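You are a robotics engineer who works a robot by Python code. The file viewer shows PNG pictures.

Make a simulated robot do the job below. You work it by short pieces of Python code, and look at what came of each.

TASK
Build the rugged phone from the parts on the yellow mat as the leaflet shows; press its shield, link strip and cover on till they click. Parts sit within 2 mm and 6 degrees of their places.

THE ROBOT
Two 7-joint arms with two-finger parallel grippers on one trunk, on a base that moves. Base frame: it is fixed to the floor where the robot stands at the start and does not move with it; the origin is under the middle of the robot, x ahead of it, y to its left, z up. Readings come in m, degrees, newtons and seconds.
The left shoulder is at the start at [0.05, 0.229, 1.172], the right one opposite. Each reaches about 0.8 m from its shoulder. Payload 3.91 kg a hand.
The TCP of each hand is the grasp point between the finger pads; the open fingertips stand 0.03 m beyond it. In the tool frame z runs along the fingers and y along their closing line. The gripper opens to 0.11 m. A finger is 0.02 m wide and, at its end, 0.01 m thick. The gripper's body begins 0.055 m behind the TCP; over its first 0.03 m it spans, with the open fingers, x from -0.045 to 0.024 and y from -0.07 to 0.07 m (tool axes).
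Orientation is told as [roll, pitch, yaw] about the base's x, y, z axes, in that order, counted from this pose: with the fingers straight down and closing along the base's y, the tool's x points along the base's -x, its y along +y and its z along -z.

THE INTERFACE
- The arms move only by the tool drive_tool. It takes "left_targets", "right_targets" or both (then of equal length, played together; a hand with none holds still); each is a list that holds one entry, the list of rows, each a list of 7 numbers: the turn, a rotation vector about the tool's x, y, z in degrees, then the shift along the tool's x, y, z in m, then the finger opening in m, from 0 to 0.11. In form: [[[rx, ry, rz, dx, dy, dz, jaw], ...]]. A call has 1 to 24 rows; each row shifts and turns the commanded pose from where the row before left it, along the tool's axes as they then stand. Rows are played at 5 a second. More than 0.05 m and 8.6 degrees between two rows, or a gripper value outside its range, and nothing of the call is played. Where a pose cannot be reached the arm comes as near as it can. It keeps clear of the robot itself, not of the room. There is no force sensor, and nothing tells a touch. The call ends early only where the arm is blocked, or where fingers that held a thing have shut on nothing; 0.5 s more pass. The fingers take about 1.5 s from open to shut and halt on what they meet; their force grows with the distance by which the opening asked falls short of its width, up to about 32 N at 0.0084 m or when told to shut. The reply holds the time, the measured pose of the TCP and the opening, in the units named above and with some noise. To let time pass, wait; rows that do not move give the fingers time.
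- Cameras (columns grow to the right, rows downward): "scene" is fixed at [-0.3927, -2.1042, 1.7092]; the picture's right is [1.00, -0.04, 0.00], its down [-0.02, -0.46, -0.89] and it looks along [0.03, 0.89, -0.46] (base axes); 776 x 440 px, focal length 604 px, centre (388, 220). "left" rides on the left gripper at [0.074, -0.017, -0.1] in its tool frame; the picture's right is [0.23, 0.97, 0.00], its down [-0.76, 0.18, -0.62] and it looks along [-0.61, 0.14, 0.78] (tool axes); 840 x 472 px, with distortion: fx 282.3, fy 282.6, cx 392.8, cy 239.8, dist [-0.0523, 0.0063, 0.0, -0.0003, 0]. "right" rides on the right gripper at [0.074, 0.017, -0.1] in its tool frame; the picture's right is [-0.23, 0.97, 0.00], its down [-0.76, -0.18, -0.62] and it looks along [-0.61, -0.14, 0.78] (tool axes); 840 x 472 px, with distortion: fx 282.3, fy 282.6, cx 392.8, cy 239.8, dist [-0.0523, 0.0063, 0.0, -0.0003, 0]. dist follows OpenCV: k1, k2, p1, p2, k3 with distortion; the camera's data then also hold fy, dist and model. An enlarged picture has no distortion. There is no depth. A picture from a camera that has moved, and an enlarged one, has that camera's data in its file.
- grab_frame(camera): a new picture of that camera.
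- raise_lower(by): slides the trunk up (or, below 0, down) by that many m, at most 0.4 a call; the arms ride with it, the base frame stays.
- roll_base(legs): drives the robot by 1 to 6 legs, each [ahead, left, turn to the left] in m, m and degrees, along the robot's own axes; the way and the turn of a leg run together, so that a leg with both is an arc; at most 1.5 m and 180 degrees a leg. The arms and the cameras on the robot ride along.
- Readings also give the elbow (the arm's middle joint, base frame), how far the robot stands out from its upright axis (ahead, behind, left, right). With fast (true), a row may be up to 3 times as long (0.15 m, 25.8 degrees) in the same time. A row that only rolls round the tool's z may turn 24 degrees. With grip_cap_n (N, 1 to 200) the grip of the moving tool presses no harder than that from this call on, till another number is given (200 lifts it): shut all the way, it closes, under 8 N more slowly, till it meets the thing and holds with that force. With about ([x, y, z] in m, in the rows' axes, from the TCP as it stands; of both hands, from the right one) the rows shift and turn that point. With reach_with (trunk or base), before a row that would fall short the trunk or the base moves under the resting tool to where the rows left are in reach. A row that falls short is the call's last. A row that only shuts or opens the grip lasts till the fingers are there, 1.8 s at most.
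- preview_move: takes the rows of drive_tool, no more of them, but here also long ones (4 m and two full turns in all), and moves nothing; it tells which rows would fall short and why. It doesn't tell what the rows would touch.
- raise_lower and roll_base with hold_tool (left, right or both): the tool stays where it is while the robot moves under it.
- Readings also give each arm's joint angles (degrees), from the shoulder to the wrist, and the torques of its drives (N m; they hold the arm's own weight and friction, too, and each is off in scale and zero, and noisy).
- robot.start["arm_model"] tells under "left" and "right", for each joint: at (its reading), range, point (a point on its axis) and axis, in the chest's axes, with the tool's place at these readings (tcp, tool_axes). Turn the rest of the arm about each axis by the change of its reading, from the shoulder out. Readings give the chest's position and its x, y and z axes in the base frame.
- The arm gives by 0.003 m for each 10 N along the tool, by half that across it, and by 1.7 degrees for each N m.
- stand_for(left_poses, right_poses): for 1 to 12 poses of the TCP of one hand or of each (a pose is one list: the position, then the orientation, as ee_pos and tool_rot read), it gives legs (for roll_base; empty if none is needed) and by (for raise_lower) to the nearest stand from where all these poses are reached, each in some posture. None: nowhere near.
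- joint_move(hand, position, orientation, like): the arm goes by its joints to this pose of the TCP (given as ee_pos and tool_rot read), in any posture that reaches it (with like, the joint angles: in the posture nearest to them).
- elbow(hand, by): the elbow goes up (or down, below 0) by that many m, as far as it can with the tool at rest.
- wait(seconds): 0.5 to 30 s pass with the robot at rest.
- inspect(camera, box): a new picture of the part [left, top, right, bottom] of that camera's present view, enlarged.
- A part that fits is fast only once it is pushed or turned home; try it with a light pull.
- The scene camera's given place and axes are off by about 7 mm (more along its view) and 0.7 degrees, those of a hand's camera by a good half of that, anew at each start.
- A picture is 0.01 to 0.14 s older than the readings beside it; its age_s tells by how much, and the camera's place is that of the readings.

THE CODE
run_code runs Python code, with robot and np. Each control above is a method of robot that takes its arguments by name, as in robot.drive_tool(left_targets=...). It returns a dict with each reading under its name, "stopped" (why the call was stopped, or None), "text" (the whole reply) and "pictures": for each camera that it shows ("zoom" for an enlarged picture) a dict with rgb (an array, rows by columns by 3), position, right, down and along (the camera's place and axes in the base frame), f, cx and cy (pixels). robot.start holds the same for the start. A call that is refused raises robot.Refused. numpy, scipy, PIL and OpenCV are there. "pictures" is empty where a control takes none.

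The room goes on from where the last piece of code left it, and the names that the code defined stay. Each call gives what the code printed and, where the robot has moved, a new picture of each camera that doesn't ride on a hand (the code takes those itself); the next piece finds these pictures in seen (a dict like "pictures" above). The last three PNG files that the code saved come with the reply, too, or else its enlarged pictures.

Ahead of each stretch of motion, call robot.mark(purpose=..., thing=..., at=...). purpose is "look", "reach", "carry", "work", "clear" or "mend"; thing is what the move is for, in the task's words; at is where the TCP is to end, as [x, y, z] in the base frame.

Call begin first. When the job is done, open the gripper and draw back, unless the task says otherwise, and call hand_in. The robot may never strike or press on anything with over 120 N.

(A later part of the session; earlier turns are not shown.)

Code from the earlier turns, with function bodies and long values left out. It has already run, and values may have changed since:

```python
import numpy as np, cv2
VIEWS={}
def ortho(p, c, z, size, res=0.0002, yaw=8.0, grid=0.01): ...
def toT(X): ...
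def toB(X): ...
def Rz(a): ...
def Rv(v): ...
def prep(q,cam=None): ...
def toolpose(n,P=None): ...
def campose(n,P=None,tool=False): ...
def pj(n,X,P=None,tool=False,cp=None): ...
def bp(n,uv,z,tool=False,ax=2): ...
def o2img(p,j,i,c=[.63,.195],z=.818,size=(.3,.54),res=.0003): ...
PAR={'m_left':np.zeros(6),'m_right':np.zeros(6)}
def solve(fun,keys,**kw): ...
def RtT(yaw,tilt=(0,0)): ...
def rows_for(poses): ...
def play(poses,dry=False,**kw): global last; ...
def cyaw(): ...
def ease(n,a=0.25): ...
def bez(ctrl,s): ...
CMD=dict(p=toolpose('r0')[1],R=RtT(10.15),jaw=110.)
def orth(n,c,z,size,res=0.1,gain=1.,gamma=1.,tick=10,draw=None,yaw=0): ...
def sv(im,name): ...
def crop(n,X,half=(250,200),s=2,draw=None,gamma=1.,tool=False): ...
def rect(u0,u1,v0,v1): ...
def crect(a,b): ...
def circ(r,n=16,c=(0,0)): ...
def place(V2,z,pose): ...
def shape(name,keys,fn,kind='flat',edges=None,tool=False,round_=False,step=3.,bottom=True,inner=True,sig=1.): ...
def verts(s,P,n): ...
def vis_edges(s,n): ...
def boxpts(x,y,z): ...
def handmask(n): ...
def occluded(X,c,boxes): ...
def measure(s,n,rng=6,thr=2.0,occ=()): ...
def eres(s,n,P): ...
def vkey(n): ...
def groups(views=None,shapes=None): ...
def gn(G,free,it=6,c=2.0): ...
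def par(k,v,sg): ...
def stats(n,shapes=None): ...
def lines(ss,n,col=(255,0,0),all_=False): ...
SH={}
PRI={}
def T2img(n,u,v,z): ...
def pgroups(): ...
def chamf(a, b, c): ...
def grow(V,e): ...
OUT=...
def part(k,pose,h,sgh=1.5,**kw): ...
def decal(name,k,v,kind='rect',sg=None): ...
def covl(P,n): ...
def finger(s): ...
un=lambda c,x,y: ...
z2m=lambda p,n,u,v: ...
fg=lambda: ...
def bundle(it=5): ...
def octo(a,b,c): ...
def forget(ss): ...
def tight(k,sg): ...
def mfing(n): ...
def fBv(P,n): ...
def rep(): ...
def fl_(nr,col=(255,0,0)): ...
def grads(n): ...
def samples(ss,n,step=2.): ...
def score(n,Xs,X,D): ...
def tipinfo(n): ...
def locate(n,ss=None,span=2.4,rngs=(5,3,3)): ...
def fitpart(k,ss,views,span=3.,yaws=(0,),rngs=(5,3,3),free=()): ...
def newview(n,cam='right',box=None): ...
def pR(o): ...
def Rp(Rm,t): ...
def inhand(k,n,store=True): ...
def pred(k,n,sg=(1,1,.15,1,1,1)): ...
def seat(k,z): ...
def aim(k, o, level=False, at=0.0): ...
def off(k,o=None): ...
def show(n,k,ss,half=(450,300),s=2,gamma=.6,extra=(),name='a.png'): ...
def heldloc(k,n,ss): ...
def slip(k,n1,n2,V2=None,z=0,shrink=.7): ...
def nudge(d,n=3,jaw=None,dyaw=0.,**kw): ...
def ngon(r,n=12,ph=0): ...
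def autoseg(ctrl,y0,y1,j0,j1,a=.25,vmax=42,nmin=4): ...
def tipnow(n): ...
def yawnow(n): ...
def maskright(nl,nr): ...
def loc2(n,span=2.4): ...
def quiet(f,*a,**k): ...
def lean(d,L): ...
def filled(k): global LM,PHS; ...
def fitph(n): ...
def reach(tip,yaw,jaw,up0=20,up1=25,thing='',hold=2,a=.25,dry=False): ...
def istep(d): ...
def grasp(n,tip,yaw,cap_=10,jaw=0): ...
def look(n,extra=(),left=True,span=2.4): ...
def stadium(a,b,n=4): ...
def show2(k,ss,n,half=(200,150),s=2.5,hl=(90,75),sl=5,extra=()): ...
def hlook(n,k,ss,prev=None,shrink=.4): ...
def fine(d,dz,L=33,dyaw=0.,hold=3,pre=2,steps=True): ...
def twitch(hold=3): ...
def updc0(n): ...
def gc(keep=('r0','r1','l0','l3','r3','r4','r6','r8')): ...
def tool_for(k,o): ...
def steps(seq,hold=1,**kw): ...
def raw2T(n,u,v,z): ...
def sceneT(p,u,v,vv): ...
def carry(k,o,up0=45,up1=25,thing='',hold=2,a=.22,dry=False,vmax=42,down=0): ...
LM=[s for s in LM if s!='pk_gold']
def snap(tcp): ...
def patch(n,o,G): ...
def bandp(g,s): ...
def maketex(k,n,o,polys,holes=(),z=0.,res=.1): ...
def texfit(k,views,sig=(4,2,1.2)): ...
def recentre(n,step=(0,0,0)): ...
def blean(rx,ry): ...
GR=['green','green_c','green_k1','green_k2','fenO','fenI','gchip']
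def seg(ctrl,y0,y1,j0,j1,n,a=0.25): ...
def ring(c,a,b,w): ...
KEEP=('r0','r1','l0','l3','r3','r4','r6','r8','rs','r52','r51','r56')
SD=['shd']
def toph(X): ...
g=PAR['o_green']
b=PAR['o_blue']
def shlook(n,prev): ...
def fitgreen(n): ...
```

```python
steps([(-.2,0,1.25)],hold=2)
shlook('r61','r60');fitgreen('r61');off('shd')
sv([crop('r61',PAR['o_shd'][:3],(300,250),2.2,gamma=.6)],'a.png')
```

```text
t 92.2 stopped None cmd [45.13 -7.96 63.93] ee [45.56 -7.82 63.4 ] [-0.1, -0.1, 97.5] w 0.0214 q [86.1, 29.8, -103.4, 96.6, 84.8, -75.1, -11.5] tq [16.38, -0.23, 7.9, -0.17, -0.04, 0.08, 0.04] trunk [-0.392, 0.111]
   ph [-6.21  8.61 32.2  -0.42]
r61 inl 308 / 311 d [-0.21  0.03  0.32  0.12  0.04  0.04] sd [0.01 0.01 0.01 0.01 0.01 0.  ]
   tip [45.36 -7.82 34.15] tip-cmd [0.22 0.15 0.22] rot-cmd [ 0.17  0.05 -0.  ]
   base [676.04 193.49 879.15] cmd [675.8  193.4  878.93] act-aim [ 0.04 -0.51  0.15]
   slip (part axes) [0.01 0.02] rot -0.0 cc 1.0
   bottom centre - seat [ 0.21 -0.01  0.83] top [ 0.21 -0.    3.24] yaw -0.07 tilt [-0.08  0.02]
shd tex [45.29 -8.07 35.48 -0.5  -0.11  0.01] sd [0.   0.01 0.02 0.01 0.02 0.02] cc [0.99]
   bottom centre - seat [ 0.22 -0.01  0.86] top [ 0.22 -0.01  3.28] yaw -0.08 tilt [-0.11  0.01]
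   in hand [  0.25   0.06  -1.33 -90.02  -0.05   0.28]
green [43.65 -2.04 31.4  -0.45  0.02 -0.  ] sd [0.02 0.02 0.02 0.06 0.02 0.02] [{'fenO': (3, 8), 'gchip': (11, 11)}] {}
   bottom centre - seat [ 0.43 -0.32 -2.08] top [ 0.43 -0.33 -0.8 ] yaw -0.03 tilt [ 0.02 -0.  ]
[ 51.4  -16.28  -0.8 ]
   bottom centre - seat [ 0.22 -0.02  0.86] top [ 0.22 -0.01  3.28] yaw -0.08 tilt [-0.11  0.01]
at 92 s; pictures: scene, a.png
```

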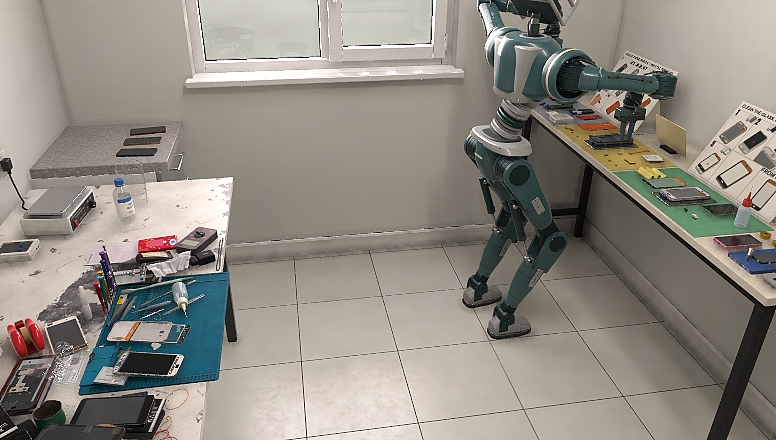

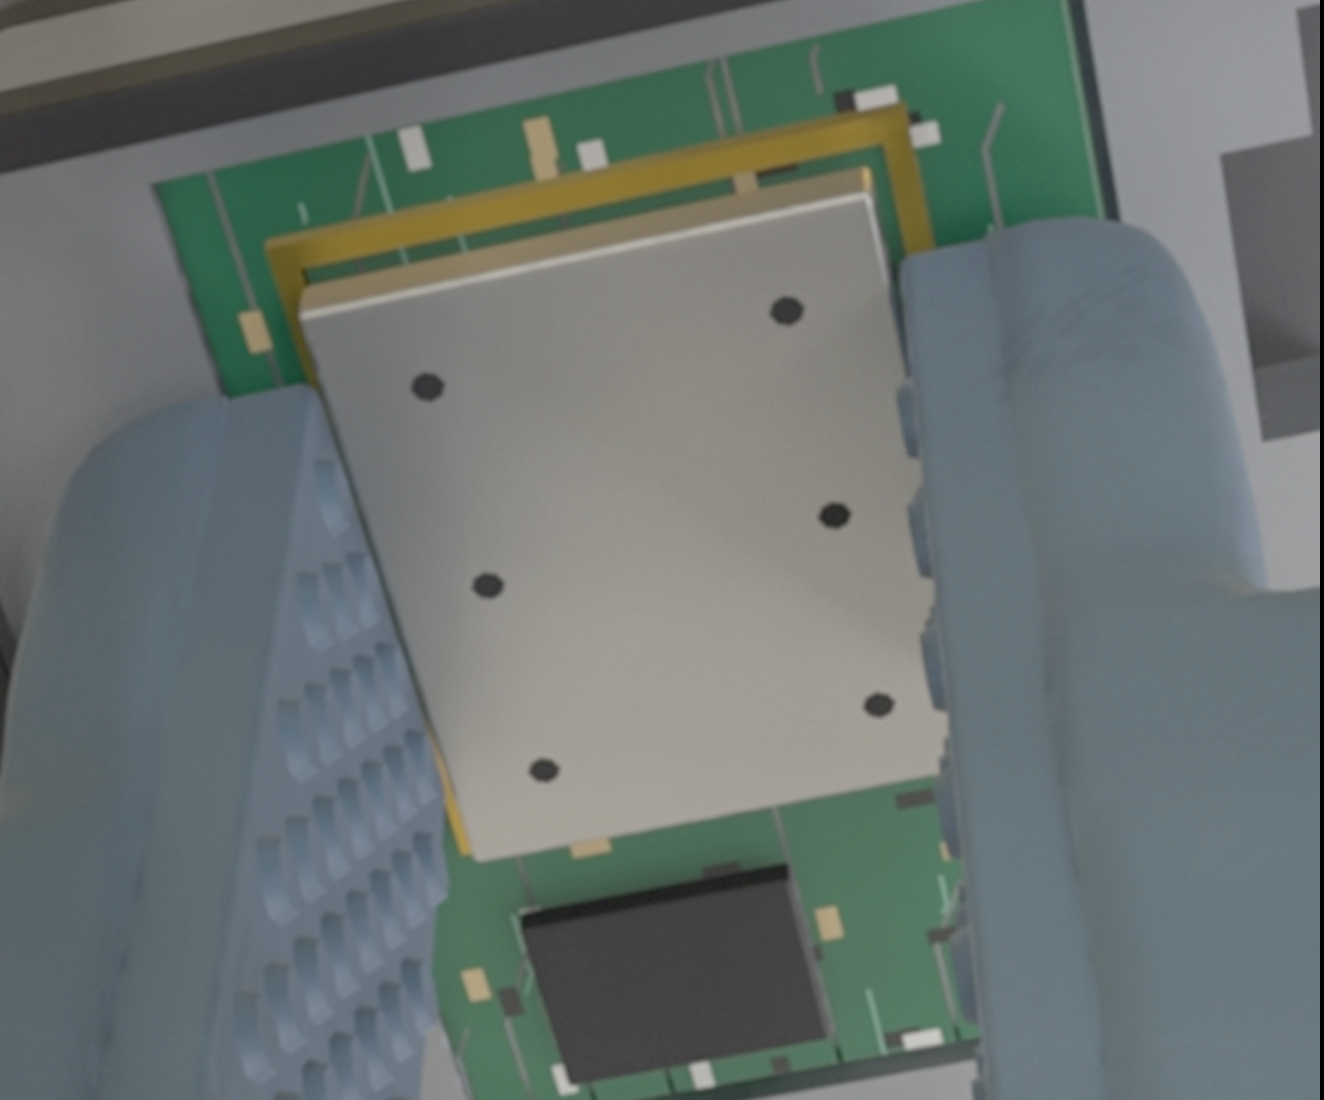

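```python
p=CMD['p'].copy();Rm=CMD['R'];robot.mark(purpose='work',thing='shield',at=list(toB(p+[0,0,3])))
play([(p,Rm,25),(p+[0,0,3],Rm,25),(p+[0,0,3],Rm,25)])
def slook(n):
    newview(n);quiet(locate,n,LM);VIEWS[n]['occ']=[pj(n,verts('shd',PAR,n))];fitph(n);locate(n,LM,span=0,rngs=(3,))
    par('o_shd',PAR['o_shd'],(1,1,1,2,3,3));texfit('shd',[n],sig=(8,4,2,1.2));VIEWS[n]['occ']=[pj(n,verts('shd',PAR,n))];quiet(fitgreen,n);off('shd')
PAR['o_shd'][2]-=.7;slook('r62')
sv([crop('r62',PAR['o_shd'][:3],(300,250),2.2,gamma=.6)],'a.png')
```

```text
t 93.0 stopped None cmd [45.13 -7.96 66.93] ee [43.62 -7.95 66.9 ] [-0.1, -0.1, 97.5] w 0.0255 q [86.4, 30.0, -103.2, 96.9, 85.0, -75.4, -11.4] tq [16.97, -0.2, 8.02, -0.3, 0.08, -0.07, 0.01] trunk [-0.392, 0.111]
   ph [-6.21  8.61 32.2  -0.42]
r62 inl 303 / 311 d [ 0.78  0.23  0.59  0.04 -0.01 -0.01] sd [0.01 0.01 0.01 0.01 0.01 0.  ]
   tip [45.31 -7.84 37.67] tip-cmd [0.18 0.12 0.74] rot-cmd [ 0.18  0.02 -0.01]
shd tex [45.26 -8.07 35.   -0.49  0.03 -0.03] sd [0.   0.01 0.02 0.01 0.02 0.02] cc [1.0]
   bottom centre - seat [ 0.2  -0.02  0.38] top [ 0.2  -0.03  2.8 ] yaw -0.07 tilt [ 0.03 -0.03]
at 93 s; pictures: scene, a.png
```

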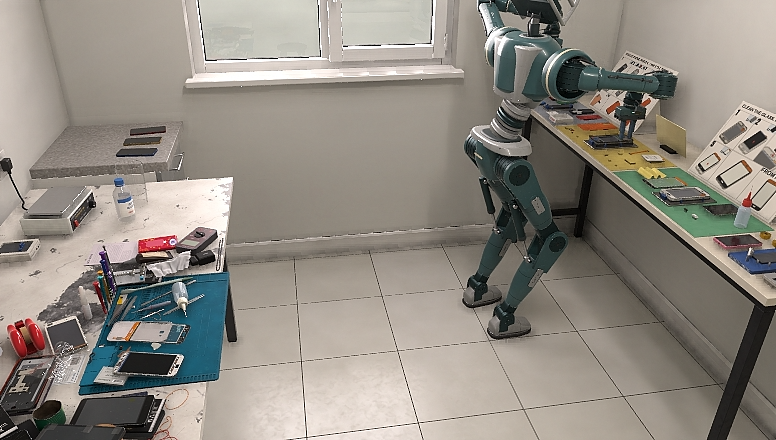

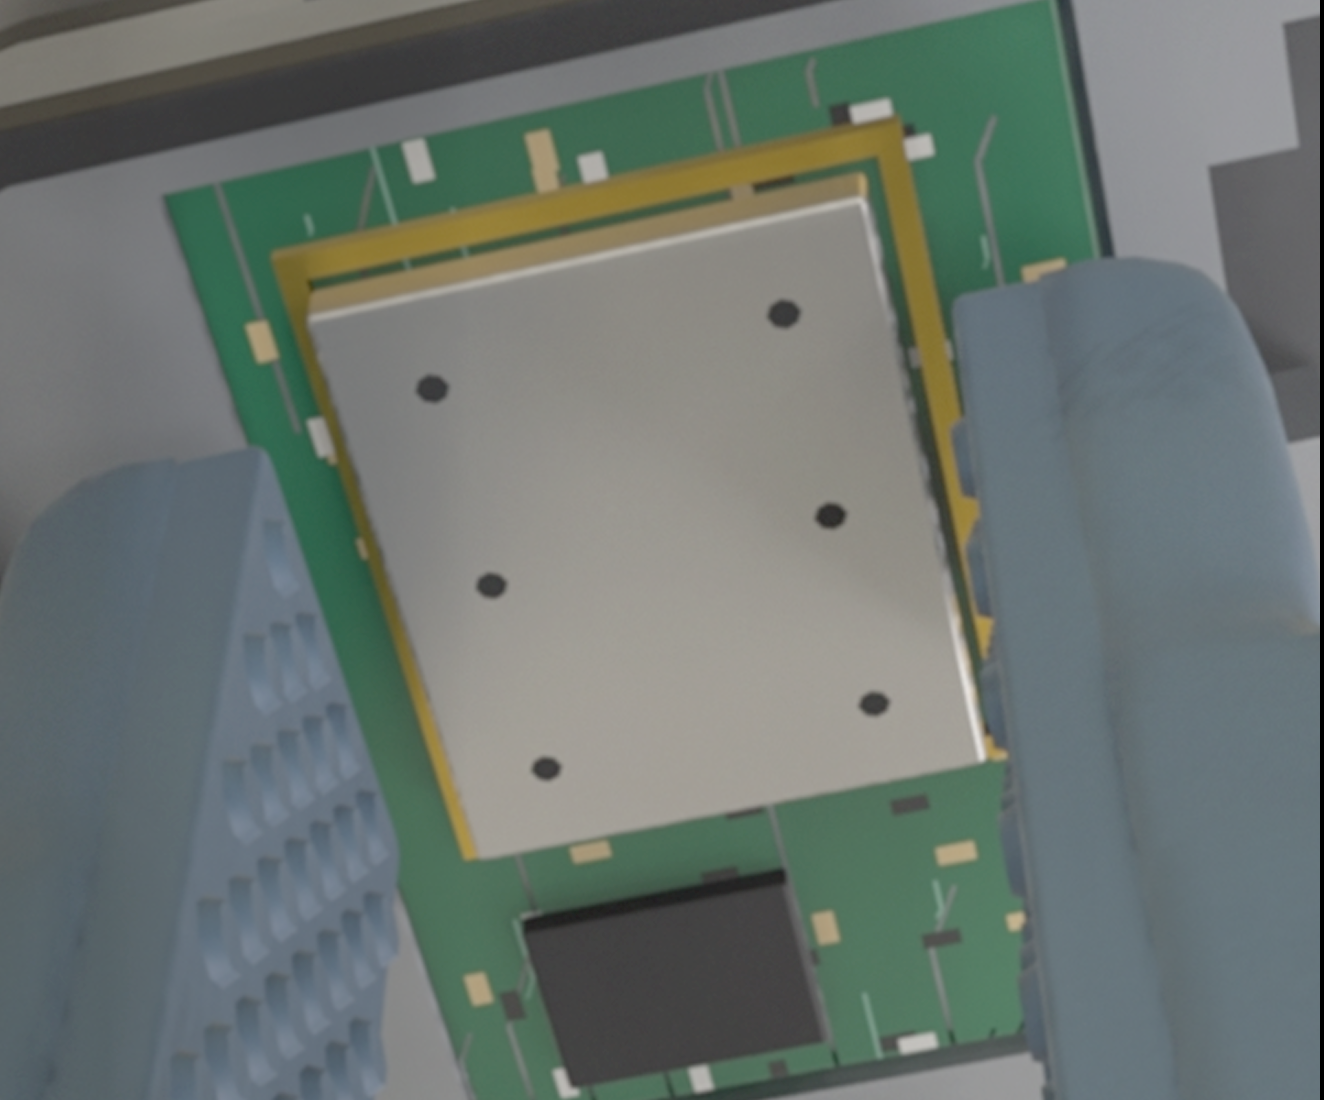

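```python
p=CMD['p'].copy();Rm=CMD['R'];robot.mark(purpose='work',thing='shield',at=list(toB(p-[0,0,8.5])))
play([(p,Rm,0)]+[(p-[0,0,d],Rm,0) for d in(1.5,3,4.5,6,7.3,8.5,8.5)])
def plook(n):
    newview(n);quiet(locate,n,LM);VIEWS[n]['occ']=[pj(n,verts('shd',PAR,n))];fitph(n);locate(n,LM,span=0,rngs=(3,))
plook('r63');newview('l63','left');PAR['v_l63']=PAR['v_l3'].copy()
sv([crop('r63',PAR['o_shd'][:3],(230,200),2.2,gamma=.6),crop('l63',PAR['o_shd'][:3],(90,90),5,gamma=.6)],'a.png')
```

```text
t 96.2 stopped None cmd [45.13 -7.96 58.43] ee [45.4  -6.78 63.5 ] [-0.1, -0.1, 97.5] w 0.0 q [85.8, 29.7, -103.2, 96.3, 84.7, -75.1, -11.6] tq [13.65, -0.79, 5.08, -1.27, -0.32, 0.31, -0.04] trunk [-0.392, 0.111]
   ph [-6.09  8.48 32.2  -0.48]
r63 inl 354 / 358 d [ 0.01 -0.36 -0.05 -0.01 -0.01  0.07] sd [0.01 0.01 0.01 0.01 0.01 0.  ]
   tip [45.34 -6.92 33.82] tip-cmd [0.2  1.04 5.39] rot-cmd [ 0.19  0.03 -0.01]
at 96 s; pictures: scene, a.png
```

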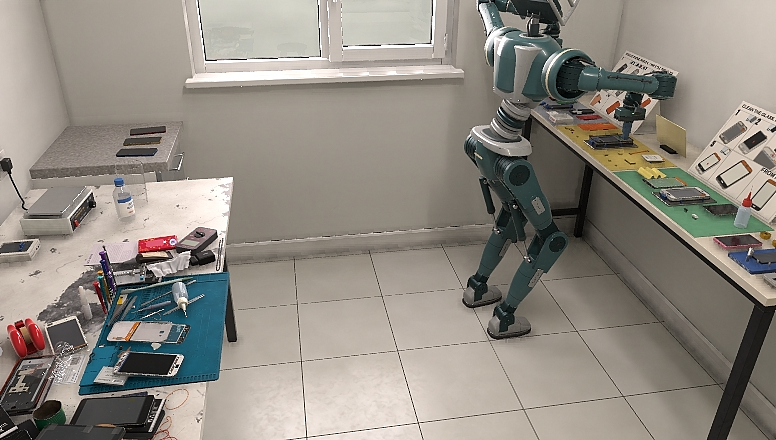

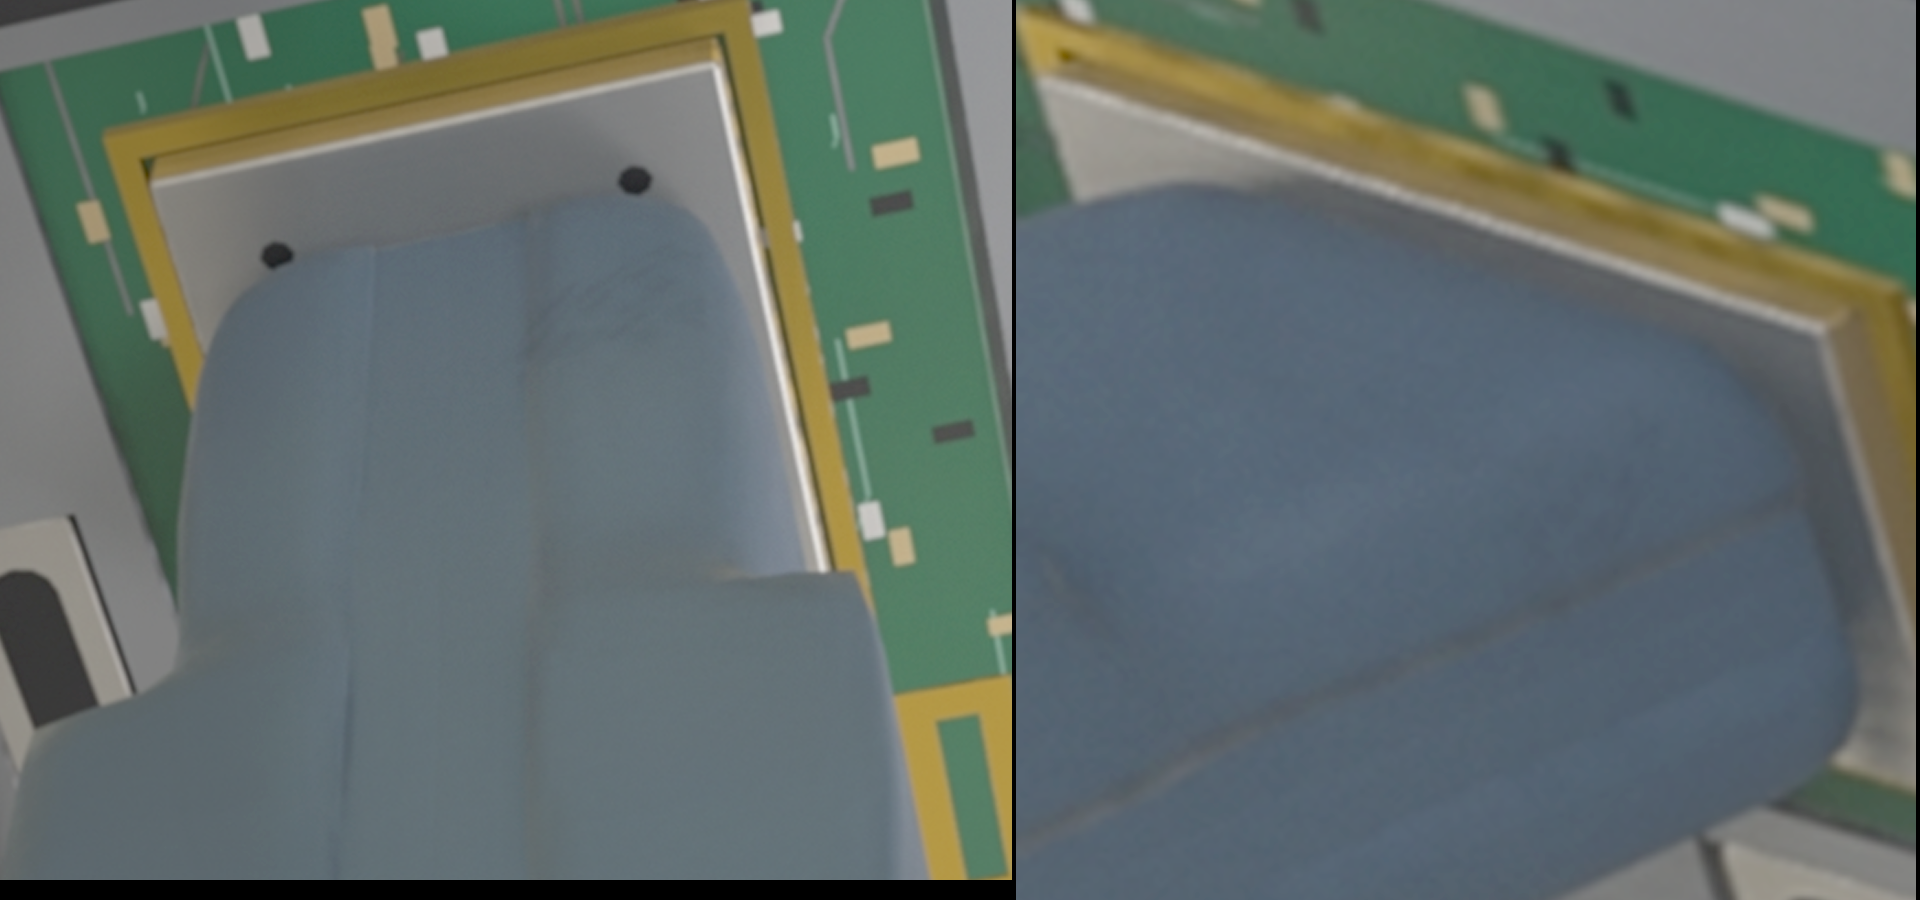

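```python
print([n for n in VIEWS if 'rgb' in VIEWS[n]]);print(OUT['bat'])
ims=[orth(n,(68,-181),20,(100,90),res=.14,gamma=.6) for n in ['r0','r1','r52']]
sv(ims,'a.png')
ims=[orth(n,(68,-181),20,(100,90),res=.14,gamma=.6) for n in ['r56','r62','r63']]
sv(ims,'b.png')
```

```text
['r0', 'l0', 'rs', 'r1', 'r3', 'l3', 'r4', 'r6', 'r8', 'r49', 'r50', 'r51', 'r52', 'r53', 'r54', 'r55', 'r56', 'l56', 'r57', 'r58', 'r59', 'r60', 'l60', 'r61', 'r62', 'r63', 'l63']
[[-34.  -31. ]
 [ 34.  -31. ]
 [ 34.  -26. ]
 [ 37.5 -26. ]
 [ 37.5 -14. ]
 [ 34.  -14. ]
 [ 34.   31. ]
 [-34.   31. ]]
at 96 s; pictures: a.png, b.png
```

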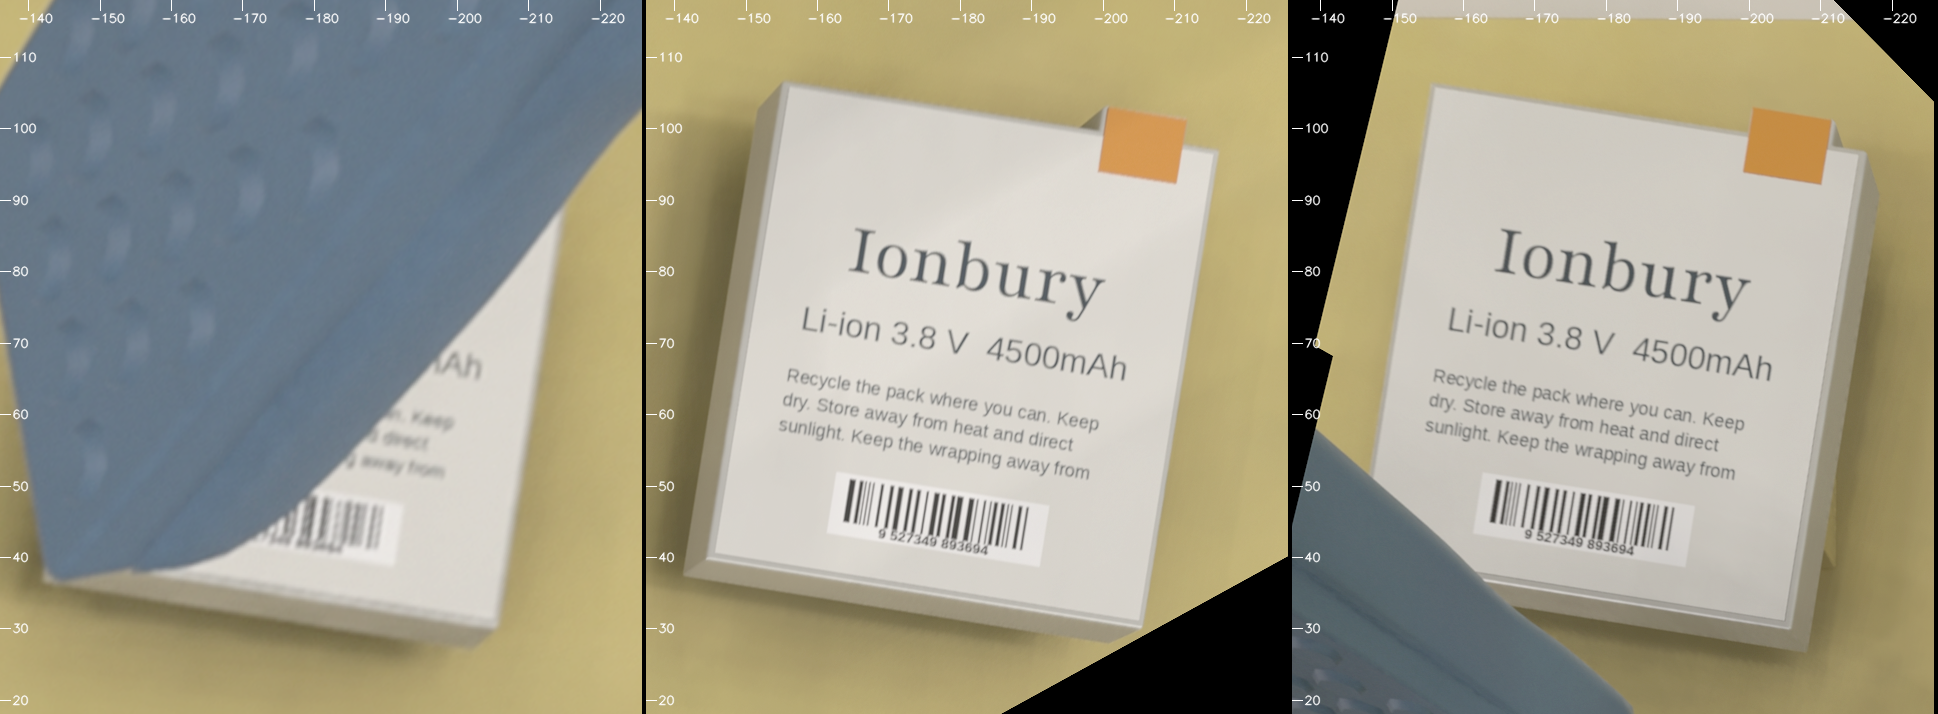

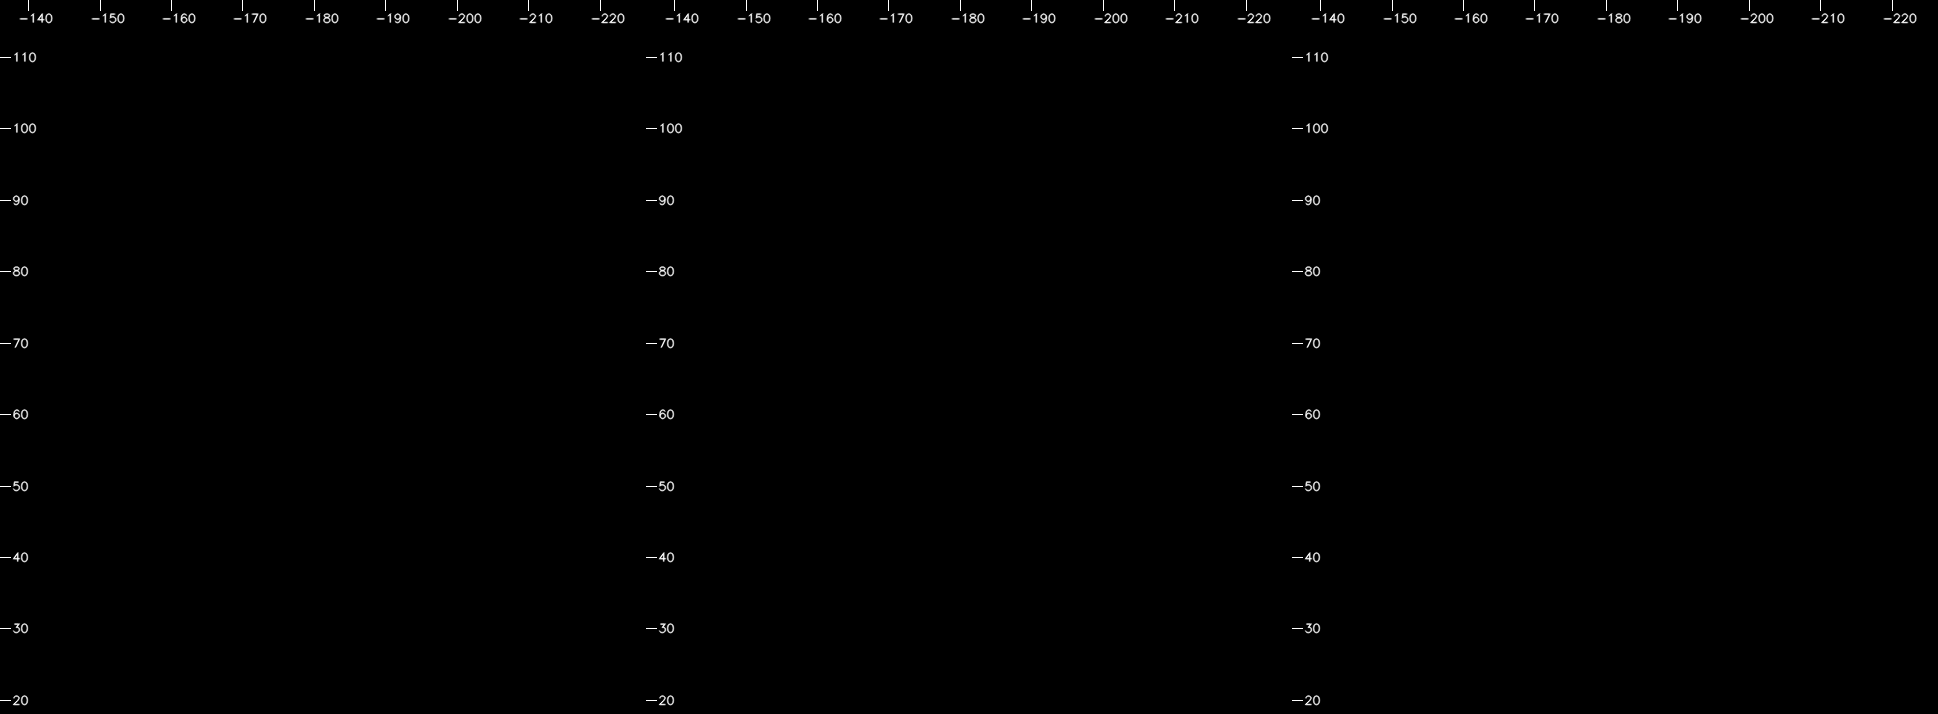

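```python
part('bat',(68.2,-180.5,20,-9.2),5.8,.5);decal('bat_t','bat',[32.7,-20,.1,9,11],sg=[.5,.5,.1,.5,.5]);BT=['bat','bat_t']
fitpart('bat',BT,['r52','r1','r53'],span=1.5,yaws=(-.5,0,.5),rngs=(5,3,3),free=['h_bat','bat_t'])
show('r52','bat',BT,half=(400,400),s=1.5,name='b.png')
p=CMD['p'].copy();Rm=CMD['R'];robot.mark(purpose='clear',thing='shield',at=list(toB(p+[0,0,18])))
play([(p+[0,0,d],Rm,j) for d,j in((4,0),(10,0),(16,14),(18,28))])
PAR['o_shd'][2]=33.8;slook('r64')
sv([crop('r64',PAR['o_shd'][:3],(300,250),2.2,gamma=.6)],'a.png')
```

```text
bat [  68.46 -180.52   19.71   -9.04    0.      0.  ] sd [0.01 0.   0.   0.01 0.   0.  ] [{'bat': (95, 103), 'bat_t': (10, 10)}, {'bat': (123, 131), 'bat_t': (7, 10)}, {'bat': (81, 112), 'bat_t': (10, 10)}] {'h_bat': array([ 5.4 , -0.04]), 'bat_t': array([ 32.61, -20.01,   0.31,   9.18,  11.14])}
t 97.3 stopped None cmd [45.13 -7.96 76.43] ee [44.41 -7.35 77.1 ] [0.0, -0.1, 97.5] w 0.0278 q [87.0, 30.2, -102.3, 97.4, 85.7, -76.6, -11.4] tq [17.43, -1.15, 8.45, -0.54, 0.11, -0.13, -0.02] trunk [-0.392, 0.111]
   ph [-6.07  8.33 32.2  -0.57]
r64 inl 312 / 329 d [ 0.44 -0.42 -0.51  0.06  0.04 -0.  ] sd [0.01 0.01 0.01 0.01 0.01 0.  ]
   tip [45.14 -7.56 47.25] tip-cmd [0.01 0.4  0.82] rot-cmd [ 0.16  0.09 -0.06]
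shd tex [45.08 -8.41 33.77 -0.67 -0.06 -0.03] sd [0.   0.01 0.02 0.01 0.02 0.02] cc [0.99]
   bottom centre - seat [-0.02  0.08 -0.85] top [-0.03  0.08  1.56] yaw -0.1 tilt [-0.06 -0.03]
at 97 s; pictures: scene, b.png, a.png
```

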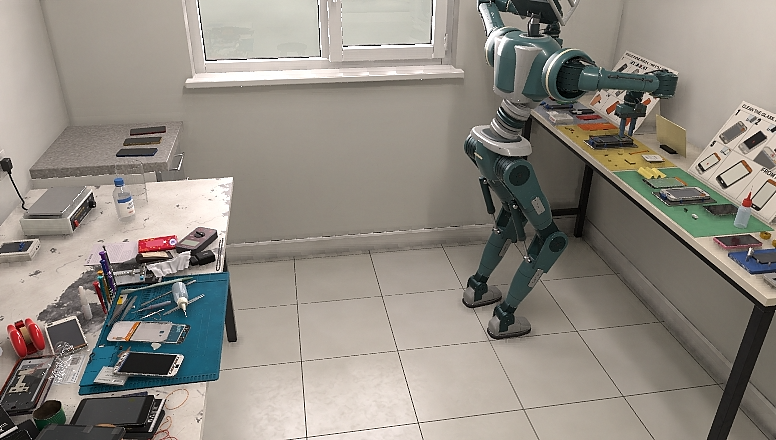

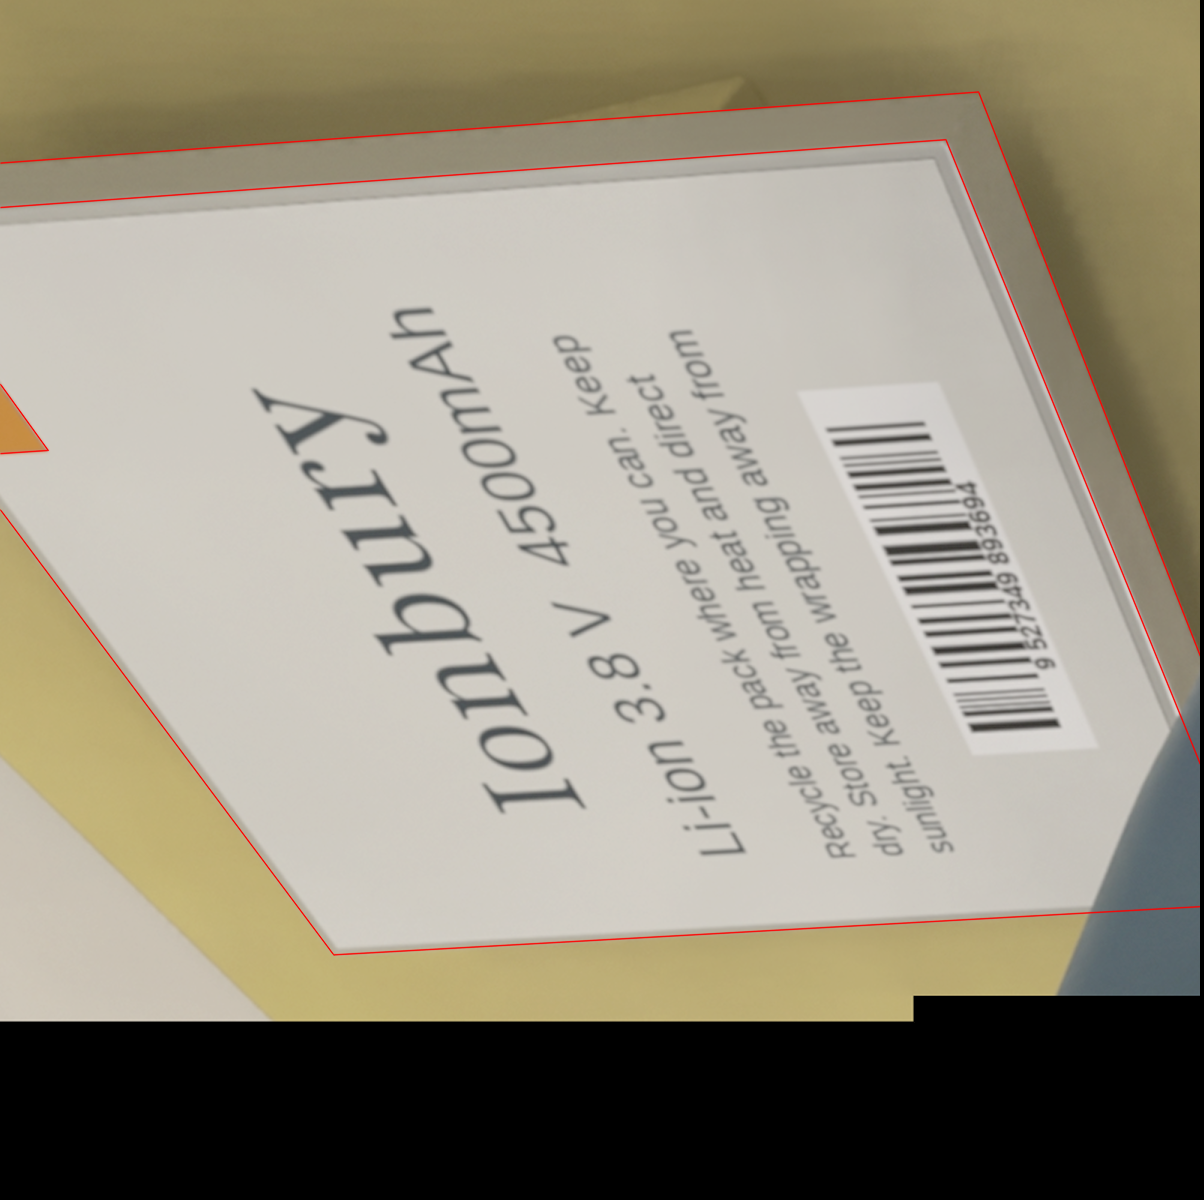

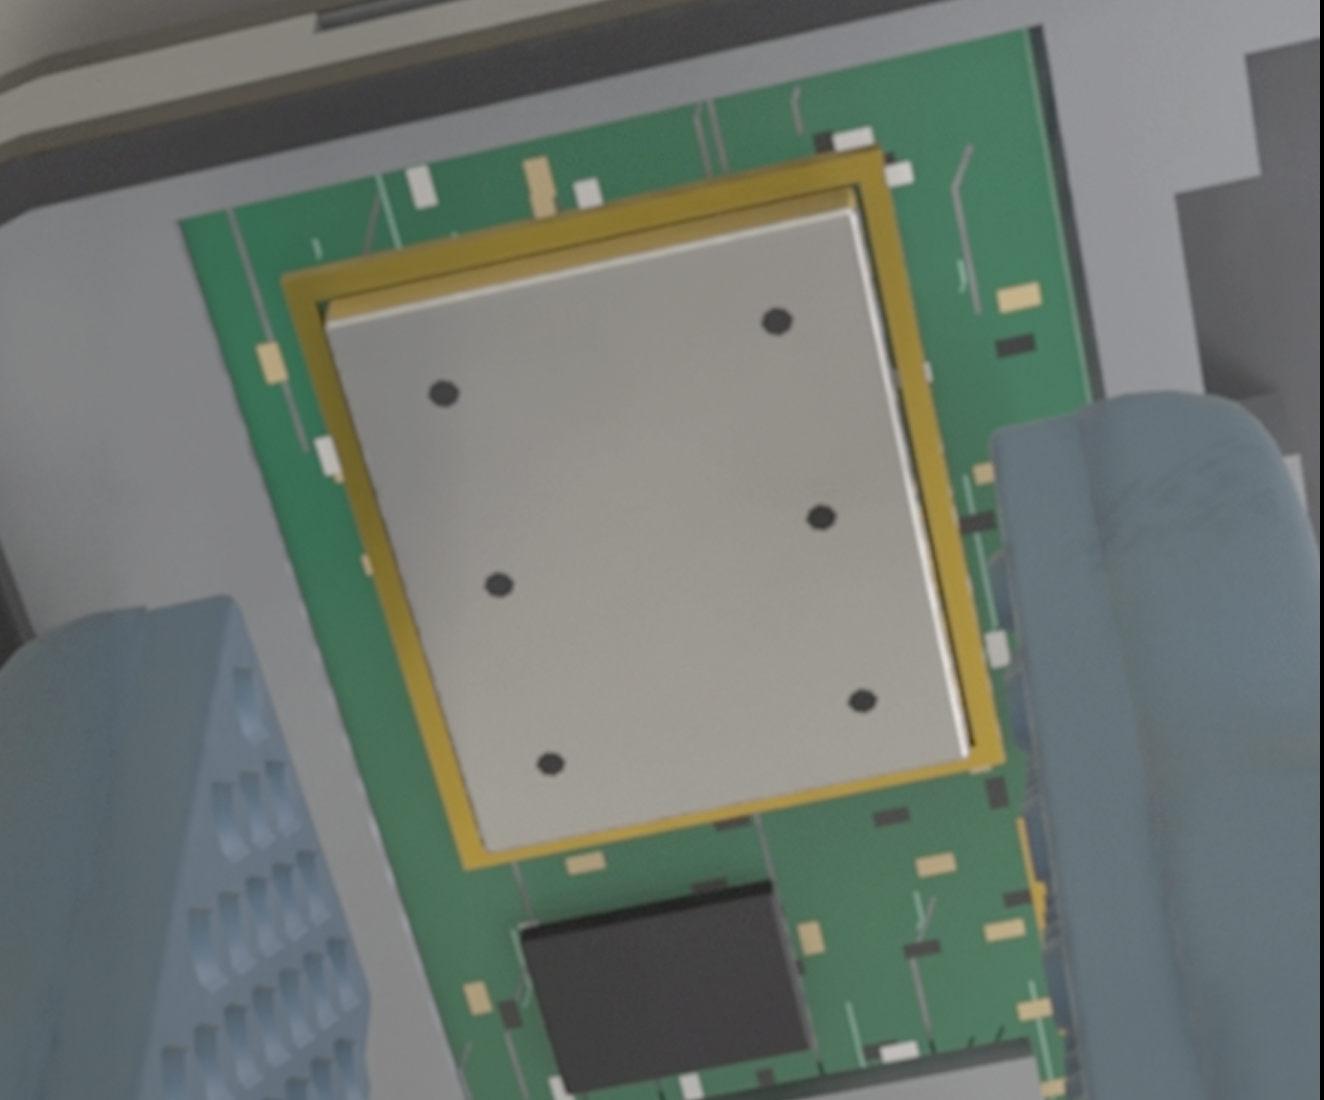

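```python
o=PAR['o_bat'];tipB=np.r_[o[:2],16.6]
reach(tipB,90+o[3],78,up0=12,up1=40,thing='battery',hold=3,dry=True)
reach(tipB,90+o[3],78,up0=12,up1=40,thing='battery',hold=3)
gc(KEEP+('r64',));newview('r65');locate('r65',LM+BT);print(yawnow('r65'),(tipnow('r65')-o[:3])@Rz(o[3]))
show('r65','bat',BT,half=(750,550),s=1.2)
```

```text
[[  45.2   -8.7   77.6   89.3   28. ]
 [  46.5  -17.9   80.5   88.6   28. ]
 [  50.7  -49.4   82.9   87.5   34.2]
 [  56.   -89.2   82.3   86.4   40.5]
 [  61.1 -126.9   78.7   85.2   46.8]
 [  64.9 -155.9   72.6   84.1   53. ]
 [  67.3 -173.4   64.4   83.    59.2]
 [  68.2 -180.2   54.6   81.9   65.5]
 [  68.3 -180.9   48.4   81.2   71.8]
 [  68.3 -181.    46.3   81.    78. ]
 [  68.3 -181.    46.3   81.    78. ]
 [  68.3 -181.    46.3   81.    78. ]
 [  68.3 -181.    46.3   81.    78. ]]
every row is in reach
t 100.0 stopped None cmd [  68.3  -180.95   46.3 ] ee [  69.07 -181.08   44.5 ] [0.1, -0.1, 89.0] w 0.0773 q [84.4, 55.6, -104.9, 101.0, 82.9, -71.3, -23.8] tq [14.84, -0.18, 7.82, -0.02, 0.05, -0.05, 0.0] trunk [-0.392, 0.111]
r65 inl 141 / 163 d [-0.75 -0.11  1.09 -0.04  0.05  0.05] sd [0.01 0.01 0.02 0.02 0.01 0.01]
   tip [  68.74 -180.77   16.47] tip-cmd [0.44 0.18 0.17] rot-cmd [ 0.14  0.02 -0.03]
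80.93118473122264 [ 0.32 -0.2  -3.24]
at 100 s; pictures: scene, a.png
```

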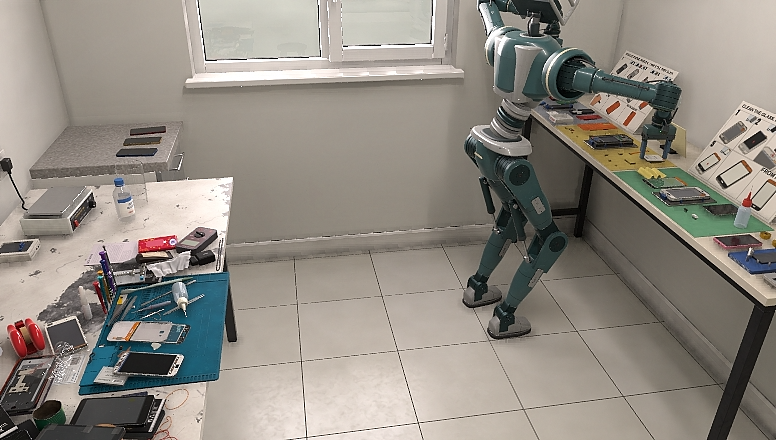

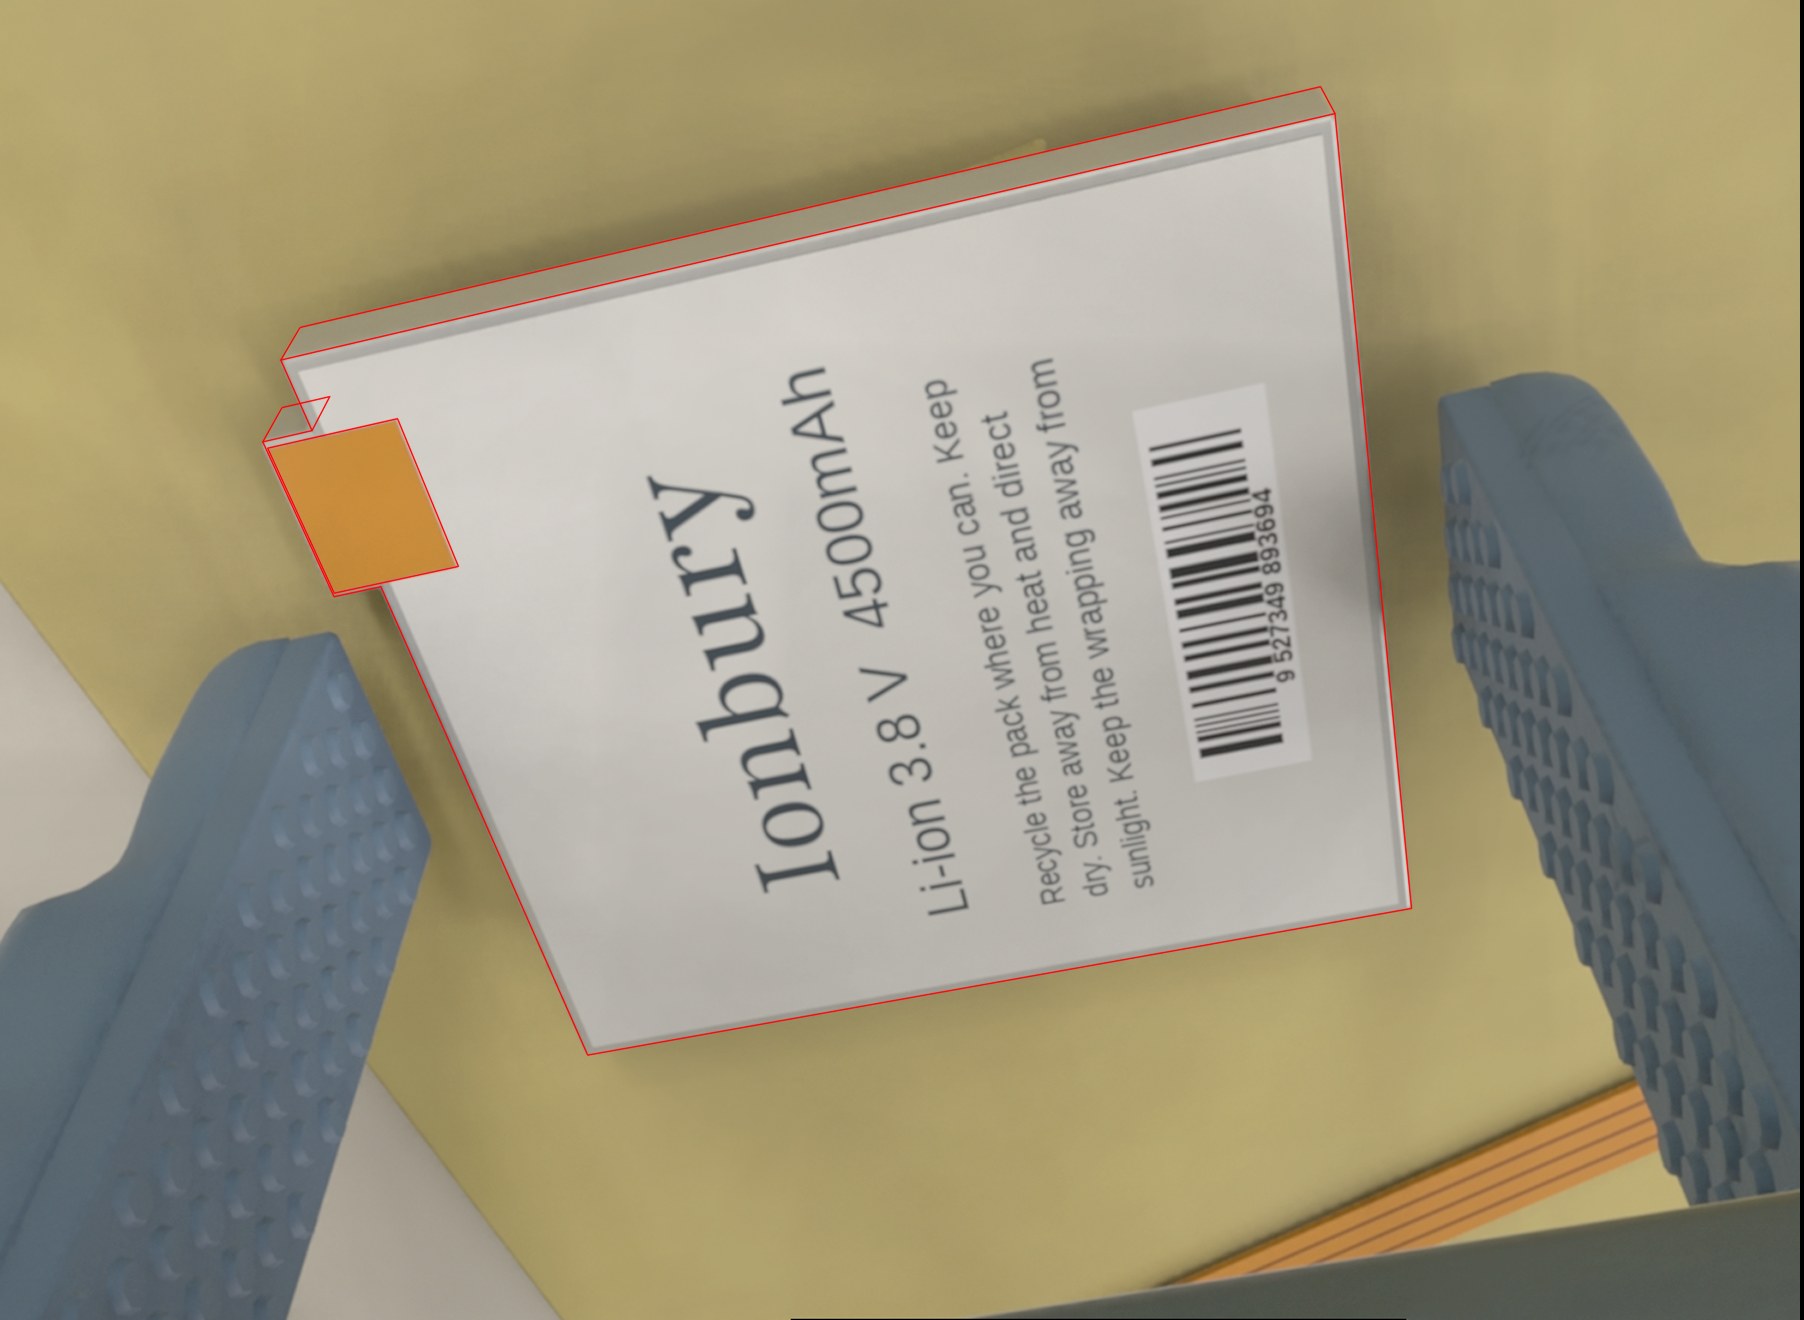

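```python
def seg(ctrl,y0,y1,j0,j1,n,a=0.25):
    out=[];nj=int(max(1,min(n//2-1,np.ceil(abs(j1-j0)/14))))
    for i,s in enumerate(ease(n,a)):
        out.append((bez(ctrl,s),RtT(y0+(y1-y0)*s),j0+(j1-j0)*min(1,max(0,i-1)/nj)))
    return out
fitpart('bat',BT,['r65','r52','r1'],span=0,rngs=(3,3),free=['h_bat','bat_t','v_r65']);tipinfo('r65')
maketex('bat','r65',PAR['o_bat'],[crect(64,57)],z=.25,res=.12)
play([(CMD['p'],CMD['R'],0)],grip_cap_n=15)
newview('r66');PAR['v_r66']=PAR['v_r65'].copy();PRI['v_r66']=(PAR['v_r65'].copy(),PRI['v_r66'][1]*.4);locate('r66',LM,span=0)
par('o_bat',PAR['o_bat'],(1,1,2,2,3,3));texfit('bat',['r66'],sig=(8,4,2,1.2));inhand('bat','r66')
show('r66','bat',BT,half=(750,550),s=.8)
carry('bat',seat('bat',7),up0=55,up1=30,thing='battery',dry=True,hold=3,vmax=36)
```

```text
bat [  68.48 -180.5    19.74   -9.05    0.      0.  ] sd [0.01 0.   0.01 0.01 0.   0.  ] [{'bat': (101, 111), 'bat_t': (10, 10)}, {'bat': (95, 103), 'bat_t': (7, 10)}, {'bat': (123, 131), 'bat_t': (10, 10)}] {'h_bat': array([ 5.43, -0.05]), 'bat_t': array([ 32.67, -19.99,   0.3 ,   9.06,  11.13]), 'v_r65': array([-0.71, -0.09,  1.13, -0.04,  0.1 ,  0.09])}
   tip [  68.76 -180.76   16.5 ] tip-cmd [0.46 0.19 0.2 ] rot-cmd [0.14 0.06 0.01]
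t 101.1 stopped None cmd [  68.3  -180.95   46.3 ] ee [  69.09 -180.98   44.8 ] [0.0, -0.1, 89.0] w 0.0676 q [84.4, 55.6, -104.9, 101.0, 82.9, -71.3, -23.8] tq [14.15, 0.35, 7.78, -0.16, -0.01, 0.06, 0.03] trunk [-0.392, 0.111]
r66 inl 39 / 44 d [-0.62 -0.11  1.02 -0.05  0.11  0.03] sd [0.05 0.03 0.04 0.03 0.02 0.01]
   tip [  68.88 -180.68   16.65] tip-cmd [0.58 0.27 0.35] rot-cmd [ 0.13  0.02 -0.03]
bat tex [  68.82 -180.57   19.67   -9.11   -0.      0.05] sd [0. 0. 0. 0. 0. 0.] cc [1.0]
   in hand [ -0.1    0.08  -3.02 -90.04   0.01   0.14]
want [613.01 201.06 881.18] 89.4692918507232
[[  68.3 -180.9   48.7   81.1    0. ]
 [  68.1 -180.6   55.7   81.5    0. ]
 [  66.7 -177.3   66.1   82.1    0. ]
 [  61.6 -166.    76.4   82.9    0. ]
 [  52.6 -145.8   83.8   83.7    0. ]
 [  40.3 -118.2   88.2   84.4    0. ]
 [  26.1  -86.5   89.7   85.2    0. ]
 [  11.9  -54.8   88.6   86.     0. ]
 [  -0.4  -27.2   85.3   86.8    0. ]
 [  -9.4   -7.    80.4   87.6    0. ]
 [ -14.5    4.3   74.5   88.3    0. ]
 [ -16.     7.6   69.6   89.     0. ]
 [ -16.1    7.9   66.8   89.3    0. ]
 [ -16.1    7.9   65.9   89.5    0. ]
 [ -16.1    7.9   65.9   89.5    0. ]
 [ -16.1    7.9   65.9   89.5    0. ]
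 [ -16.1    7.9   65.9   89.5    0. ]]
every row is in reach
at 101 s; pictures: scene, a.png
```

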